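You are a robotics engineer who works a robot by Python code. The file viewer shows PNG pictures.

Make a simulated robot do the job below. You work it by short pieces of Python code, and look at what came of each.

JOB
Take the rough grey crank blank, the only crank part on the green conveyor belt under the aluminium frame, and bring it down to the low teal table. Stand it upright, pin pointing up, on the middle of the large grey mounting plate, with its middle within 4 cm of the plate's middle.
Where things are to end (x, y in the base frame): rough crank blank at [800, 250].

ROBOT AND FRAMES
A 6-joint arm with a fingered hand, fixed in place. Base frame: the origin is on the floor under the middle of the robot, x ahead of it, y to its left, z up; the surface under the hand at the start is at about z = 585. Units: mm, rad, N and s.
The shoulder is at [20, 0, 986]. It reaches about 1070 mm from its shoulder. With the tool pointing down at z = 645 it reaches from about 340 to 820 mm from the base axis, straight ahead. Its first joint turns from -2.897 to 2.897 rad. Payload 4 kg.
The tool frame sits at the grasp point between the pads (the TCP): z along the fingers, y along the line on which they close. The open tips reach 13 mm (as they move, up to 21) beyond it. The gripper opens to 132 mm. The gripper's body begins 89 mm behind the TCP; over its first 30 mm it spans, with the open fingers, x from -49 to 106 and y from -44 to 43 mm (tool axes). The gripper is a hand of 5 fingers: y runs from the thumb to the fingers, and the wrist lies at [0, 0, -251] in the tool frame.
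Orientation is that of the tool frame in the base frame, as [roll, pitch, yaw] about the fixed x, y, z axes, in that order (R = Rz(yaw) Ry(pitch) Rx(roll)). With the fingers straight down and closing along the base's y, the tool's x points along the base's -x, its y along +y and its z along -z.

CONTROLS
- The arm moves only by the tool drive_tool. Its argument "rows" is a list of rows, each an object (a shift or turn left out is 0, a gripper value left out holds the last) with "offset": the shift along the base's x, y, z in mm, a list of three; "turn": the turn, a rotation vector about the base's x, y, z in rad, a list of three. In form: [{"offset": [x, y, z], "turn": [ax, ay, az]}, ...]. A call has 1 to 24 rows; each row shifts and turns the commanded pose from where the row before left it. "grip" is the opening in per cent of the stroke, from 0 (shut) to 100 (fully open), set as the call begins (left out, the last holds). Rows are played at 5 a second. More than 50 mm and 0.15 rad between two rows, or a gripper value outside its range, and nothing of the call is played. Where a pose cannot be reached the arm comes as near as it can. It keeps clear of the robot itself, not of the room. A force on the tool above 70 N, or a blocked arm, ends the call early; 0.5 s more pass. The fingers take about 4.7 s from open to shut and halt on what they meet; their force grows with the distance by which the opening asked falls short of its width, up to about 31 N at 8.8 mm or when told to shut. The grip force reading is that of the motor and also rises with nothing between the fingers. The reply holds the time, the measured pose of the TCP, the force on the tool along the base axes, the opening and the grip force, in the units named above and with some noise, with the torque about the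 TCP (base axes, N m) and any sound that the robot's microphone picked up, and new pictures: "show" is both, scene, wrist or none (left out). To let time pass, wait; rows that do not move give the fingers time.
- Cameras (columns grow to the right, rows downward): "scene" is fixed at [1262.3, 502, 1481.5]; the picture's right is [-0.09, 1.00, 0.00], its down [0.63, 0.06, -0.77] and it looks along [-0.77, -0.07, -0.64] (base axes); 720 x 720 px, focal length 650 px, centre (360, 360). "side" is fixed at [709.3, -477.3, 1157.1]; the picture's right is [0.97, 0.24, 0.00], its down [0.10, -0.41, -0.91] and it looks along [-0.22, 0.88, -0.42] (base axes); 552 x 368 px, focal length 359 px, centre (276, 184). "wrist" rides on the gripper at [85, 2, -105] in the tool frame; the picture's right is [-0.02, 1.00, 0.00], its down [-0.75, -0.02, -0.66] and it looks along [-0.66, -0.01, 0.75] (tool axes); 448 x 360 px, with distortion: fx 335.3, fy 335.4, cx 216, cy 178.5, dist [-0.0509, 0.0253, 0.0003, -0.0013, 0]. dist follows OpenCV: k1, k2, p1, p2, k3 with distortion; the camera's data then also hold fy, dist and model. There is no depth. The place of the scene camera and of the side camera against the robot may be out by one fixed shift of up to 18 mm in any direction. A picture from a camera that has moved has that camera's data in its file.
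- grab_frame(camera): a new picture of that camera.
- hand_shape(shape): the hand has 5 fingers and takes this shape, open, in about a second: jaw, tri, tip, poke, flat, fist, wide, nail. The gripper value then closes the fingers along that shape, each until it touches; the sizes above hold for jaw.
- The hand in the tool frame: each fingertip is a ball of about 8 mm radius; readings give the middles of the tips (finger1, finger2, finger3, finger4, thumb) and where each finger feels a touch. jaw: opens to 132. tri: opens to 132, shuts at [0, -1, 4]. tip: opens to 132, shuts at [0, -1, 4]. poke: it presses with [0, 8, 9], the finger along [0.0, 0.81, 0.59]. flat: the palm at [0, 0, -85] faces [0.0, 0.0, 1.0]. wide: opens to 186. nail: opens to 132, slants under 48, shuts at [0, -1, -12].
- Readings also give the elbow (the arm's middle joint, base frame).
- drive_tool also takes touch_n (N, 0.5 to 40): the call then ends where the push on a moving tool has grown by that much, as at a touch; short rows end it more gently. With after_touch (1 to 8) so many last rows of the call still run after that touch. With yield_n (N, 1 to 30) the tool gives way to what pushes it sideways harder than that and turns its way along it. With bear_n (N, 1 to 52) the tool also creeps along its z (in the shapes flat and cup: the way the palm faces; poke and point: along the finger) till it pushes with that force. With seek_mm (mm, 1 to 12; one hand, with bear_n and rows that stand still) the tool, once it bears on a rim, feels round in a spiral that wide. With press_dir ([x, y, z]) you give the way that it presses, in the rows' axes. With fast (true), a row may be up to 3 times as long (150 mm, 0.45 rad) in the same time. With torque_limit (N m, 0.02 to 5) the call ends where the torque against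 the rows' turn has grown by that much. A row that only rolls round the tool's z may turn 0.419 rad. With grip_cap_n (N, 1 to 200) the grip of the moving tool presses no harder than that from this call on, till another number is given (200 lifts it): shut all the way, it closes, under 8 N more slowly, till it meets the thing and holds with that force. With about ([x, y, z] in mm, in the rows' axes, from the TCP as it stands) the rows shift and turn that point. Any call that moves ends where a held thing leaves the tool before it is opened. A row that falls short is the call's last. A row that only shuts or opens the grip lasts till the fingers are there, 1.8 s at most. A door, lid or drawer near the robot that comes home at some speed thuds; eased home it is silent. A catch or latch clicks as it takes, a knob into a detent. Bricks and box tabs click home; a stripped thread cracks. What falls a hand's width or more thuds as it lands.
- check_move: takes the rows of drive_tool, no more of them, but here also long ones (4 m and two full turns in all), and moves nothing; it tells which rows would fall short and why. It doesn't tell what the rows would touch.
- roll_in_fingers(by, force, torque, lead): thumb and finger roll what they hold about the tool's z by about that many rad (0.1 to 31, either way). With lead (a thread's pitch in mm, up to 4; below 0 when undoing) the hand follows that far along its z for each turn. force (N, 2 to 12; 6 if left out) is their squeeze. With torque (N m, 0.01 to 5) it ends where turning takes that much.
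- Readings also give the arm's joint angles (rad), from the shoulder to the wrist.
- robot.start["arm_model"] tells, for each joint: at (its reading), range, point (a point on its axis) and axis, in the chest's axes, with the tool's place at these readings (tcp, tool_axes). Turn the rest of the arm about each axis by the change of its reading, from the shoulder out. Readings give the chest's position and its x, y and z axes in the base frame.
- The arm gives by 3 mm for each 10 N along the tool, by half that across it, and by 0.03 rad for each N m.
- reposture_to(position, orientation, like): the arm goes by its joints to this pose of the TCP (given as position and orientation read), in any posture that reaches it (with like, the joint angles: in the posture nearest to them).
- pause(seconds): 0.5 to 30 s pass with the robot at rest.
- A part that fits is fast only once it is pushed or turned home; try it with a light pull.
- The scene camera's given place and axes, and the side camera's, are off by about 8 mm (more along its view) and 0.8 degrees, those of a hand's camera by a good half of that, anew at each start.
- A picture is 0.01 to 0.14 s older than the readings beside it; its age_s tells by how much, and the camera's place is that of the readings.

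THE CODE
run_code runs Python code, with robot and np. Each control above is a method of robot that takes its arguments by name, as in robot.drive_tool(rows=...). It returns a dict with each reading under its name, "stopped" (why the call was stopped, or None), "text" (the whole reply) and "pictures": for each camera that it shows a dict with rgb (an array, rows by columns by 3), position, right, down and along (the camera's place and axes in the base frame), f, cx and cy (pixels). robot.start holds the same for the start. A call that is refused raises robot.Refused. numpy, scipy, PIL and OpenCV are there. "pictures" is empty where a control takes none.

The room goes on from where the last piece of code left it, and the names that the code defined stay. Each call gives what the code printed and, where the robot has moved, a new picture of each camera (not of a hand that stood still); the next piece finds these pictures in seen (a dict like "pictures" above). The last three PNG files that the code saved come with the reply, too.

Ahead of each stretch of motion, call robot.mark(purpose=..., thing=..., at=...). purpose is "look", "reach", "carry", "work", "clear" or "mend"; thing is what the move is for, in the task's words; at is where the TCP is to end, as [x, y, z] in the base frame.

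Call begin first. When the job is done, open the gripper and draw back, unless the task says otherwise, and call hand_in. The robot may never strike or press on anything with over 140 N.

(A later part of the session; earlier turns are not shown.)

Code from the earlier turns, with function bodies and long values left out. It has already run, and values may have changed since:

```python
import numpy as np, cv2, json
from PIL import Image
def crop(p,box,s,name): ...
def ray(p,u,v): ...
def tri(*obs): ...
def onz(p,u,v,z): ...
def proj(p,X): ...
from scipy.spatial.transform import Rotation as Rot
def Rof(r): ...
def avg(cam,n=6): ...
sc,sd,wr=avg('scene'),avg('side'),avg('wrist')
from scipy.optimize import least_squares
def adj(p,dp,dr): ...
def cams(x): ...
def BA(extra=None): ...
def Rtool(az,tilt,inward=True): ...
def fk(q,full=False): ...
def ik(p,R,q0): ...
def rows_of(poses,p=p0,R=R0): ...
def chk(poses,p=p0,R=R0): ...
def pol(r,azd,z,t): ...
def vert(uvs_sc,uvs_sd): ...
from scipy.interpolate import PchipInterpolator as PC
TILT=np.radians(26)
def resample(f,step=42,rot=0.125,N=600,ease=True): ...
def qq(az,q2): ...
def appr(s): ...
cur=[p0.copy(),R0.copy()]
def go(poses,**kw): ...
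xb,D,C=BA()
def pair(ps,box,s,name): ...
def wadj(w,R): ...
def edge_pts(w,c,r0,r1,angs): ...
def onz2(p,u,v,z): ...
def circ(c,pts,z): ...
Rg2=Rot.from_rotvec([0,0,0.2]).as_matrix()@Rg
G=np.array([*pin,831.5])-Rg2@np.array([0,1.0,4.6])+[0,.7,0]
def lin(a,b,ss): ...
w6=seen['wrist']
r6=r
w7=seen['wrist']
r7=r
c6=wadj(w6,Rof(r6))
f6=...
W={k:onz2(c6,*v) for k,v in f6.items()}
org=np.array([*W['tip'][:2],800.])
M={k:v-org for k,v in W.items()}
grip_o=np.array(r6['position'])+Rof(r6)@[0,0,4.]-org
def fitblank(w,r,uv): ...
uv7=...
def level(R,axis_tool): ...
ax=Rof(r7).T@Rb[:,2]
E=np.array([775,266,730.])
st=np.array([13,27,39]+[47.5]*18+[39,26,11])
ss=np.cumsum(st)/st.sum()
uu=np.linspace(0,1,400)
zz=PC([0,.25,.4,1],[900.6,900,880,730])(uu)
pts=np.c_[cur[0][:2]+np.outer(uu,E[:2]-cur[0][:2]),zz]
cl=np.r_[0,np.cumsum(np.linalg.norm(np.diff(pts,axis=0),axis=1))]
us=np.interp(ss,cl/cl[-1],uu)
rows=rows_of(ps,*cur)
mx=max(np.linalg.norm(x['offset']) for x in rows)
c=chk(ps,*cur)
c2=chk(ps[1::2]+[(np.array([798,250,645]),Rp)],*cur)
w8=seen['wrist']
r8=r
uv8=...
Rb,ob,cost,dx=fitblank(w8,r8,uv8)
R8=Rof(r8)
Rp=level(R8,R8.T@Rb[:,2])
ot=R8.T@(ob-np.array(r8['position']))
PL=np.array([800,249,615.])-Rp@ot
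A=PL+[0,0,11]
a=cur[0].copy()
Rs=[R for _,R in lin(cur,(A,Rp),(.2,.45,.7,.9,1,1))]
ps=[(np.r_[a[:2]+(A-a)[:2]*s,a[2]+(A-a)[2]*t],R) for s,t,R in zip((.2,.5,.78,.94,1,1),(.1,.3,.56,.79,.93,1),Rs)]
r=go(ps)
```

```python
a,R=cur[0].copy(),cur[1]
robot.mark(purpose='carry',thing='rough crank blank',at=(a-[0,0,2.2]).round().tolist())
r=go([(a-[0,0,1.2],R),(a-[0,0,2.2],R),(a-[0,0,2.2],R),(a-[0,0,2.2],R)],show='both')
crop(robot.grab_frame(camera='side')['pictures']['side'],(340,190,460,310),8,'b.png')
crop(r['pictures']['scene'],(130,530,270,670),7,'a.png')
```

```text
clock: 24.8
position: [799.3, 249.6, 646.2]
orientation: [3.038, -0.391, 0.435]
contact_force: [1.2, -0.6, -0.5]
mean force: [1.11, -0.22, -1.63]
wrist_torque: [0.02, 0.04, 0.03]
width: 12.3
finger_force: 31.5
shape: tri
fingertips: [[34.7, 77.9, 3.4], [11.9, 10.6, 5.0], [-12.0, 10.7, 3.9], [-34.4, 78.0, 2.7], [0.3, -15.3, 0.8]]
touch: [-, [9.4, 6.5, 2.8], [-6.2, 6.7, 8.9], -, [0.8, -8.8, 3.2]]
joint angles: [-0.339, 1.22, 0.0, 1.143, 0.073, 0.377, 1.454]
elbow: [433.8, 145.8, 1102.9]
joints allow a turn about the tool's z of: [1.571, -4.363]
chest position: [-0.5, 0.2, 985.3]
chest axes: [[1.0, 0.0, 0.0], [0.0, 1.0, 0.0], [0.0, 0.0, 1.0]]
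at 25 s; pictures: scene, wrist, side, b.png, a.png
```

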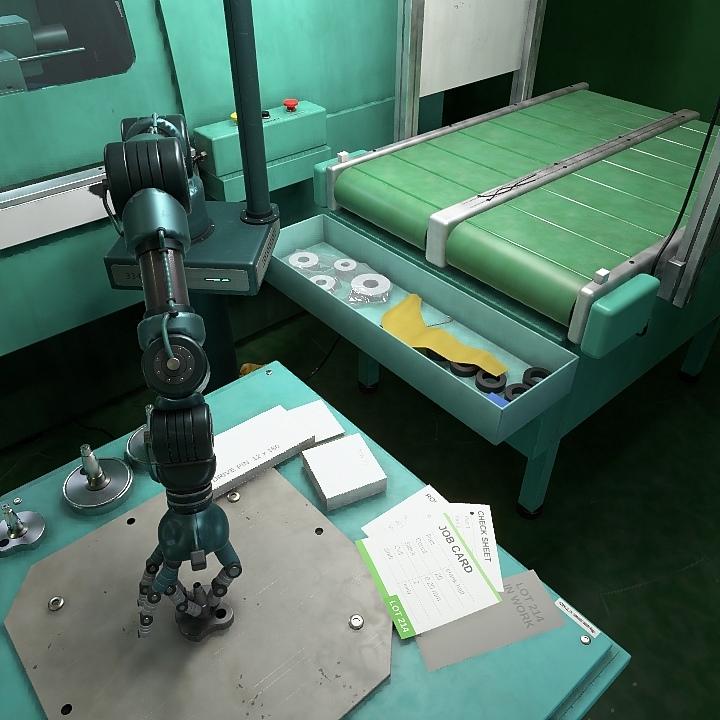

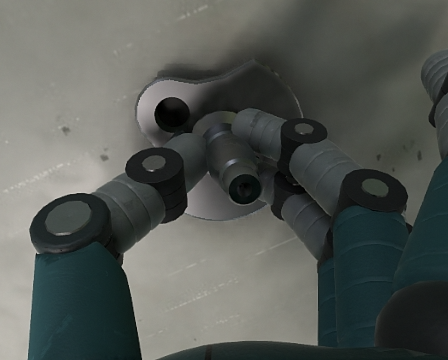

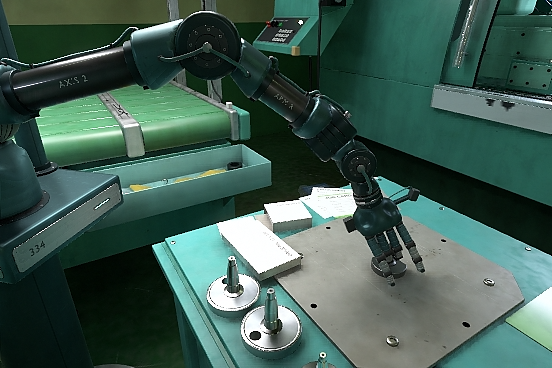

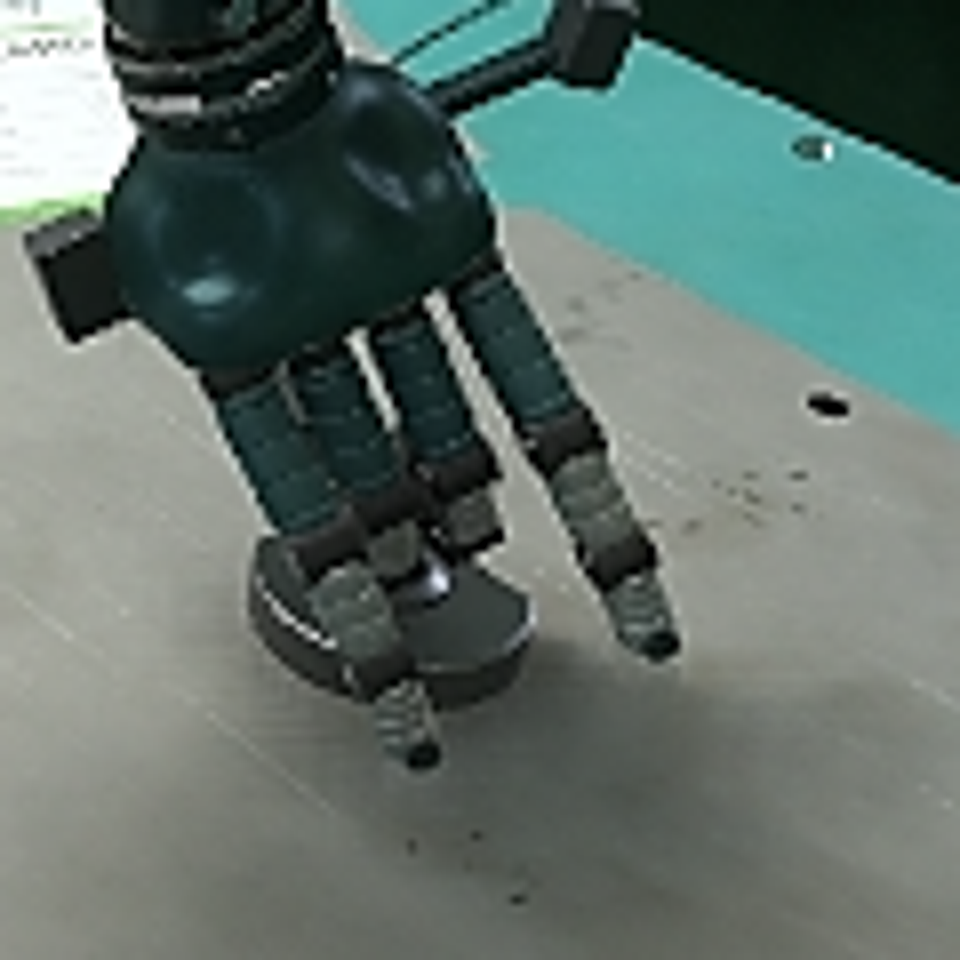

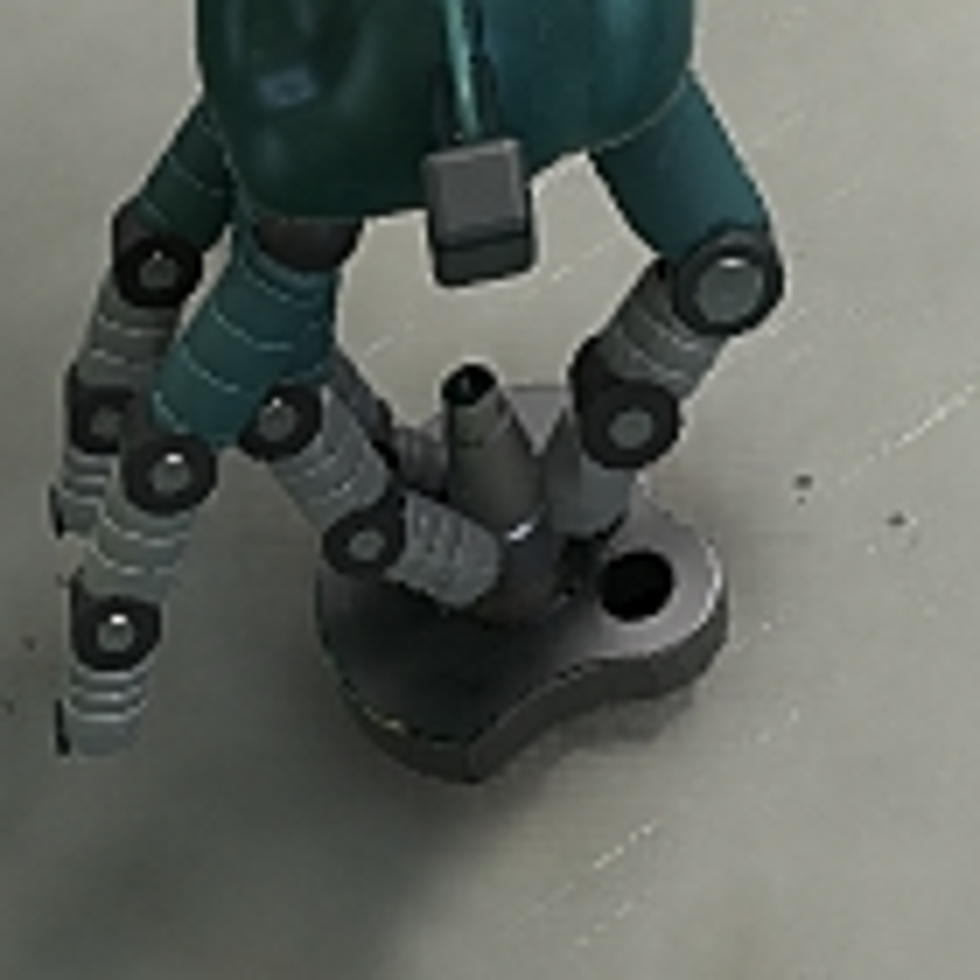

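```python
a,R=cur[0].copy(),cur[1]
B=a-R[:,2]*190
robot.mark(purpose='clear',thing='rough crank blank',at=B.round().tolist())
r=go([(a,R)],grip=34)
if r['width']>35 and 'touch:' not in r['text']:
    ps=[(a+(B-a)*s,R) for s in(.04,.12,.25,.42,.6,.77,.9,.97,1)]
    print(chk(ps,*cur))
    r=go(ps,grip=70)
```

```text
clock: 26.8
position: [799.4, 249.6, 646.2]
orientation: [3.036, -0.391, 0.435]
contact_force: [-0.2, 0.3, 1.1]
mean force: [-0.42, -0.13, -0.62]
wrist_torque: [-0.02, 0.0, -0.02]
width: 44.7
finger_force: 0.0
shape: tri
fingertips: [[35.1, 100.6, -11.7], [11.5, 30.7, 4.7], [-12.2, 30.2, 5.7], [-34.6, 100.5, -11.1], [0.3, -32.5, 2.7]]
joint angles: [-0.339, 1.22, 0.0, 1.143, 0.073, 0.379, 1.454]
elbow: [436.5, 146.1, 1106.1]
joints allow a turn about the tool's z of: [1.571, -4.363]
chest position: [-0.5, 0.2, 985.3]
chest axes: [[1.0, 0.0, 0.0], [0.0, 1.0, 0.0], [0.0, 0.0, 1.0]]
every row is in reach
clock: 29.0
position: [723.8, 238.4, 818.9]
orientation: [3.036, -0.391, 0.435]
contact_force: [0.2, 0.0, -0.2]
wrist_torque: [0.03, 0.0, -0.03]
width: 90.7
finger_force: 0.0
shape: tri
fingertips: [[35.1, 102.5, -11.9], [11.9, 54.0, 6.6], [-11.8, 53.9, 5.5], [-34.8, 101.9, -11.6], [0.2, -55.5, 3.3]]
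joint angles: [-0.36, 0.819, 0.0, 1.51, 0.084, 0.414, 1.468]
elbow: [356.2, 127.3, 1267.5]
joints allow a turn about the tool's z of: [1.396, -4.363]
chest position: [-0.5, 0.2, 985.3]
chest axes: [[1.0, 0.0, 0.0], [0.0, 1.0, 0.0], [0.0, 0.0, 1.0]]
at 29 s; pictures: scene, wrist, side
```

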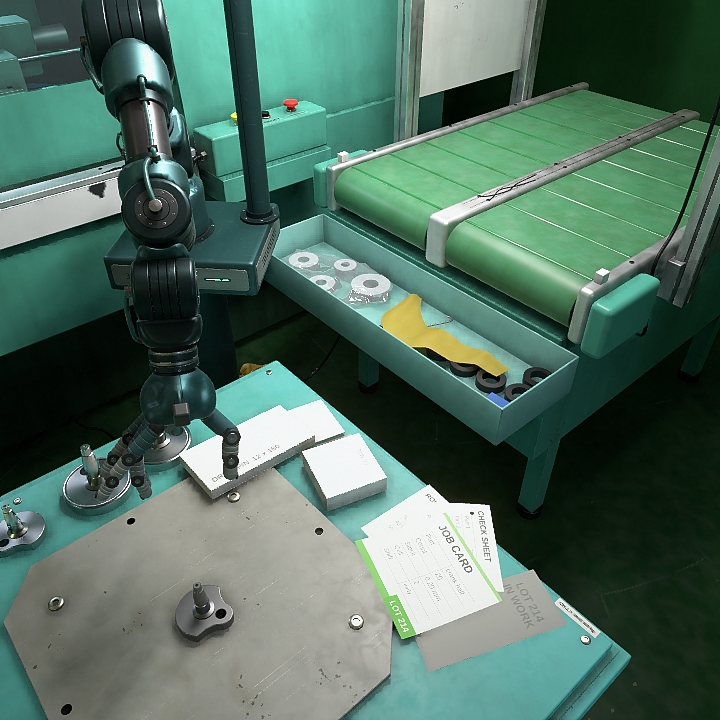

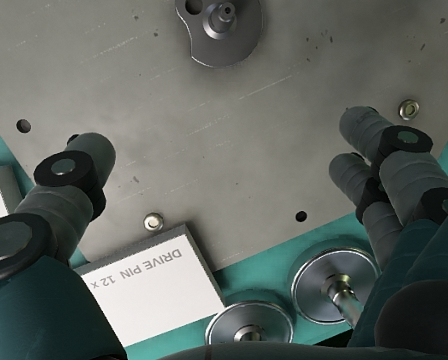

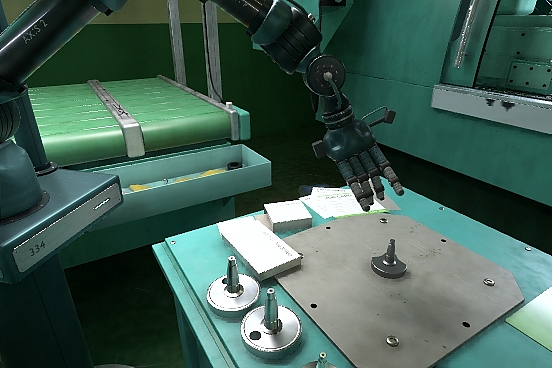

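```python
cw=wadj(seen['wrist'],Rof(r))
print('pin top',tri((C['sc'],197.5,585.5),(C['sd'],392.5,240.5),(cw,228,10.5)))
print('plate mid',np.mean([D[k] for k in('bolt1','bolt2','bolt3','bolt4')],0))
d=np.abs(seen['scene']['rgb'].astype(int)-sc['rgb']).max(2);Image.fromarray(np.clip(d*3,0,255).astype(np.uint8)).save('a.png')
crop(seen['side'],(330,210,450,300),8,'b.png')
```

```text
pin top (array([800.8, 250. , 691.4]), [1.0, 1.9, 2.4])
plate mid [801.83164532 247.26321571 617.95394387]
at 29 s; pictures: a.png, b.png
```

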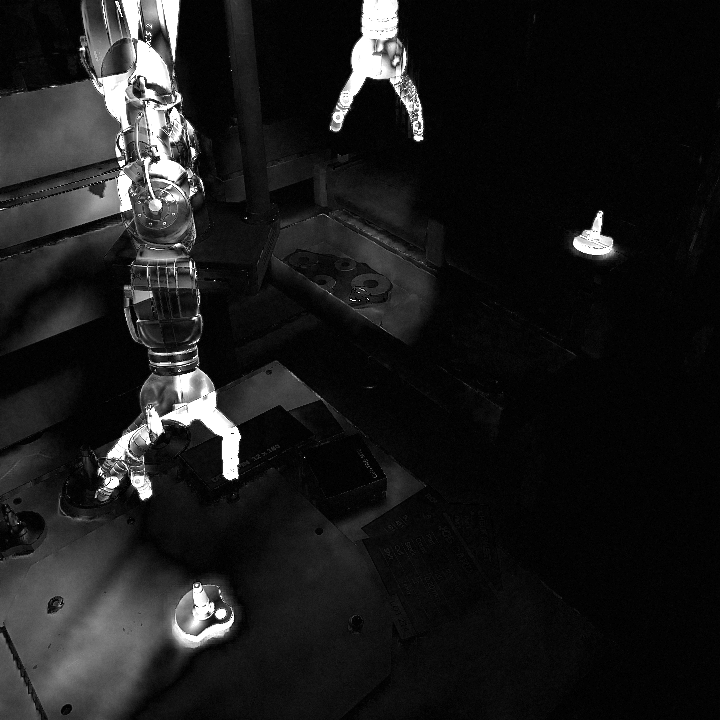

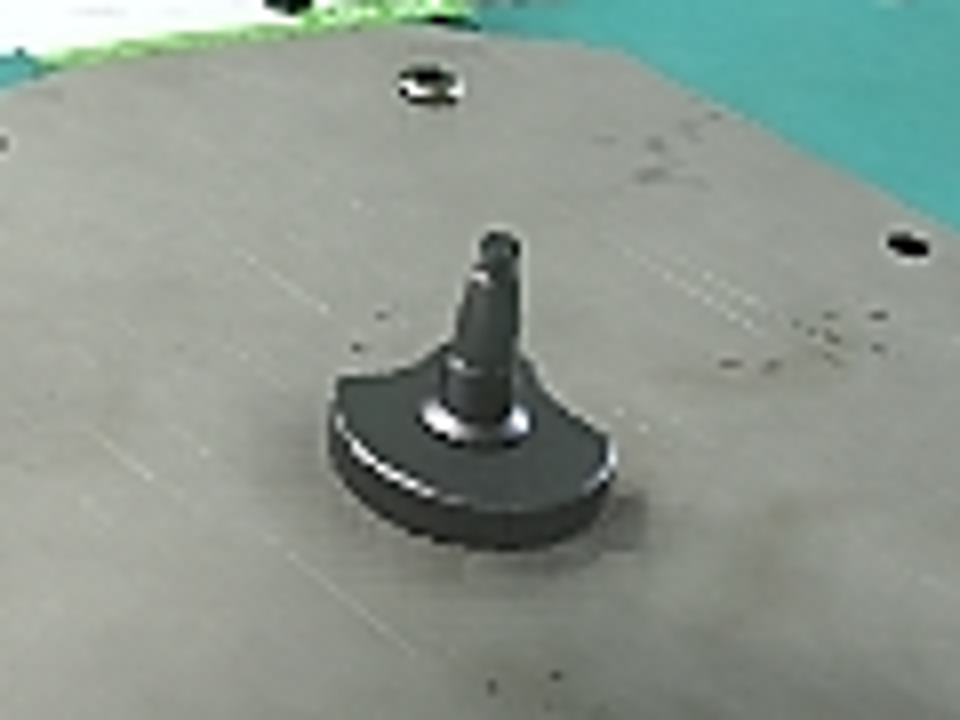

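Request:
hand_in()

```text
Handed in.
```

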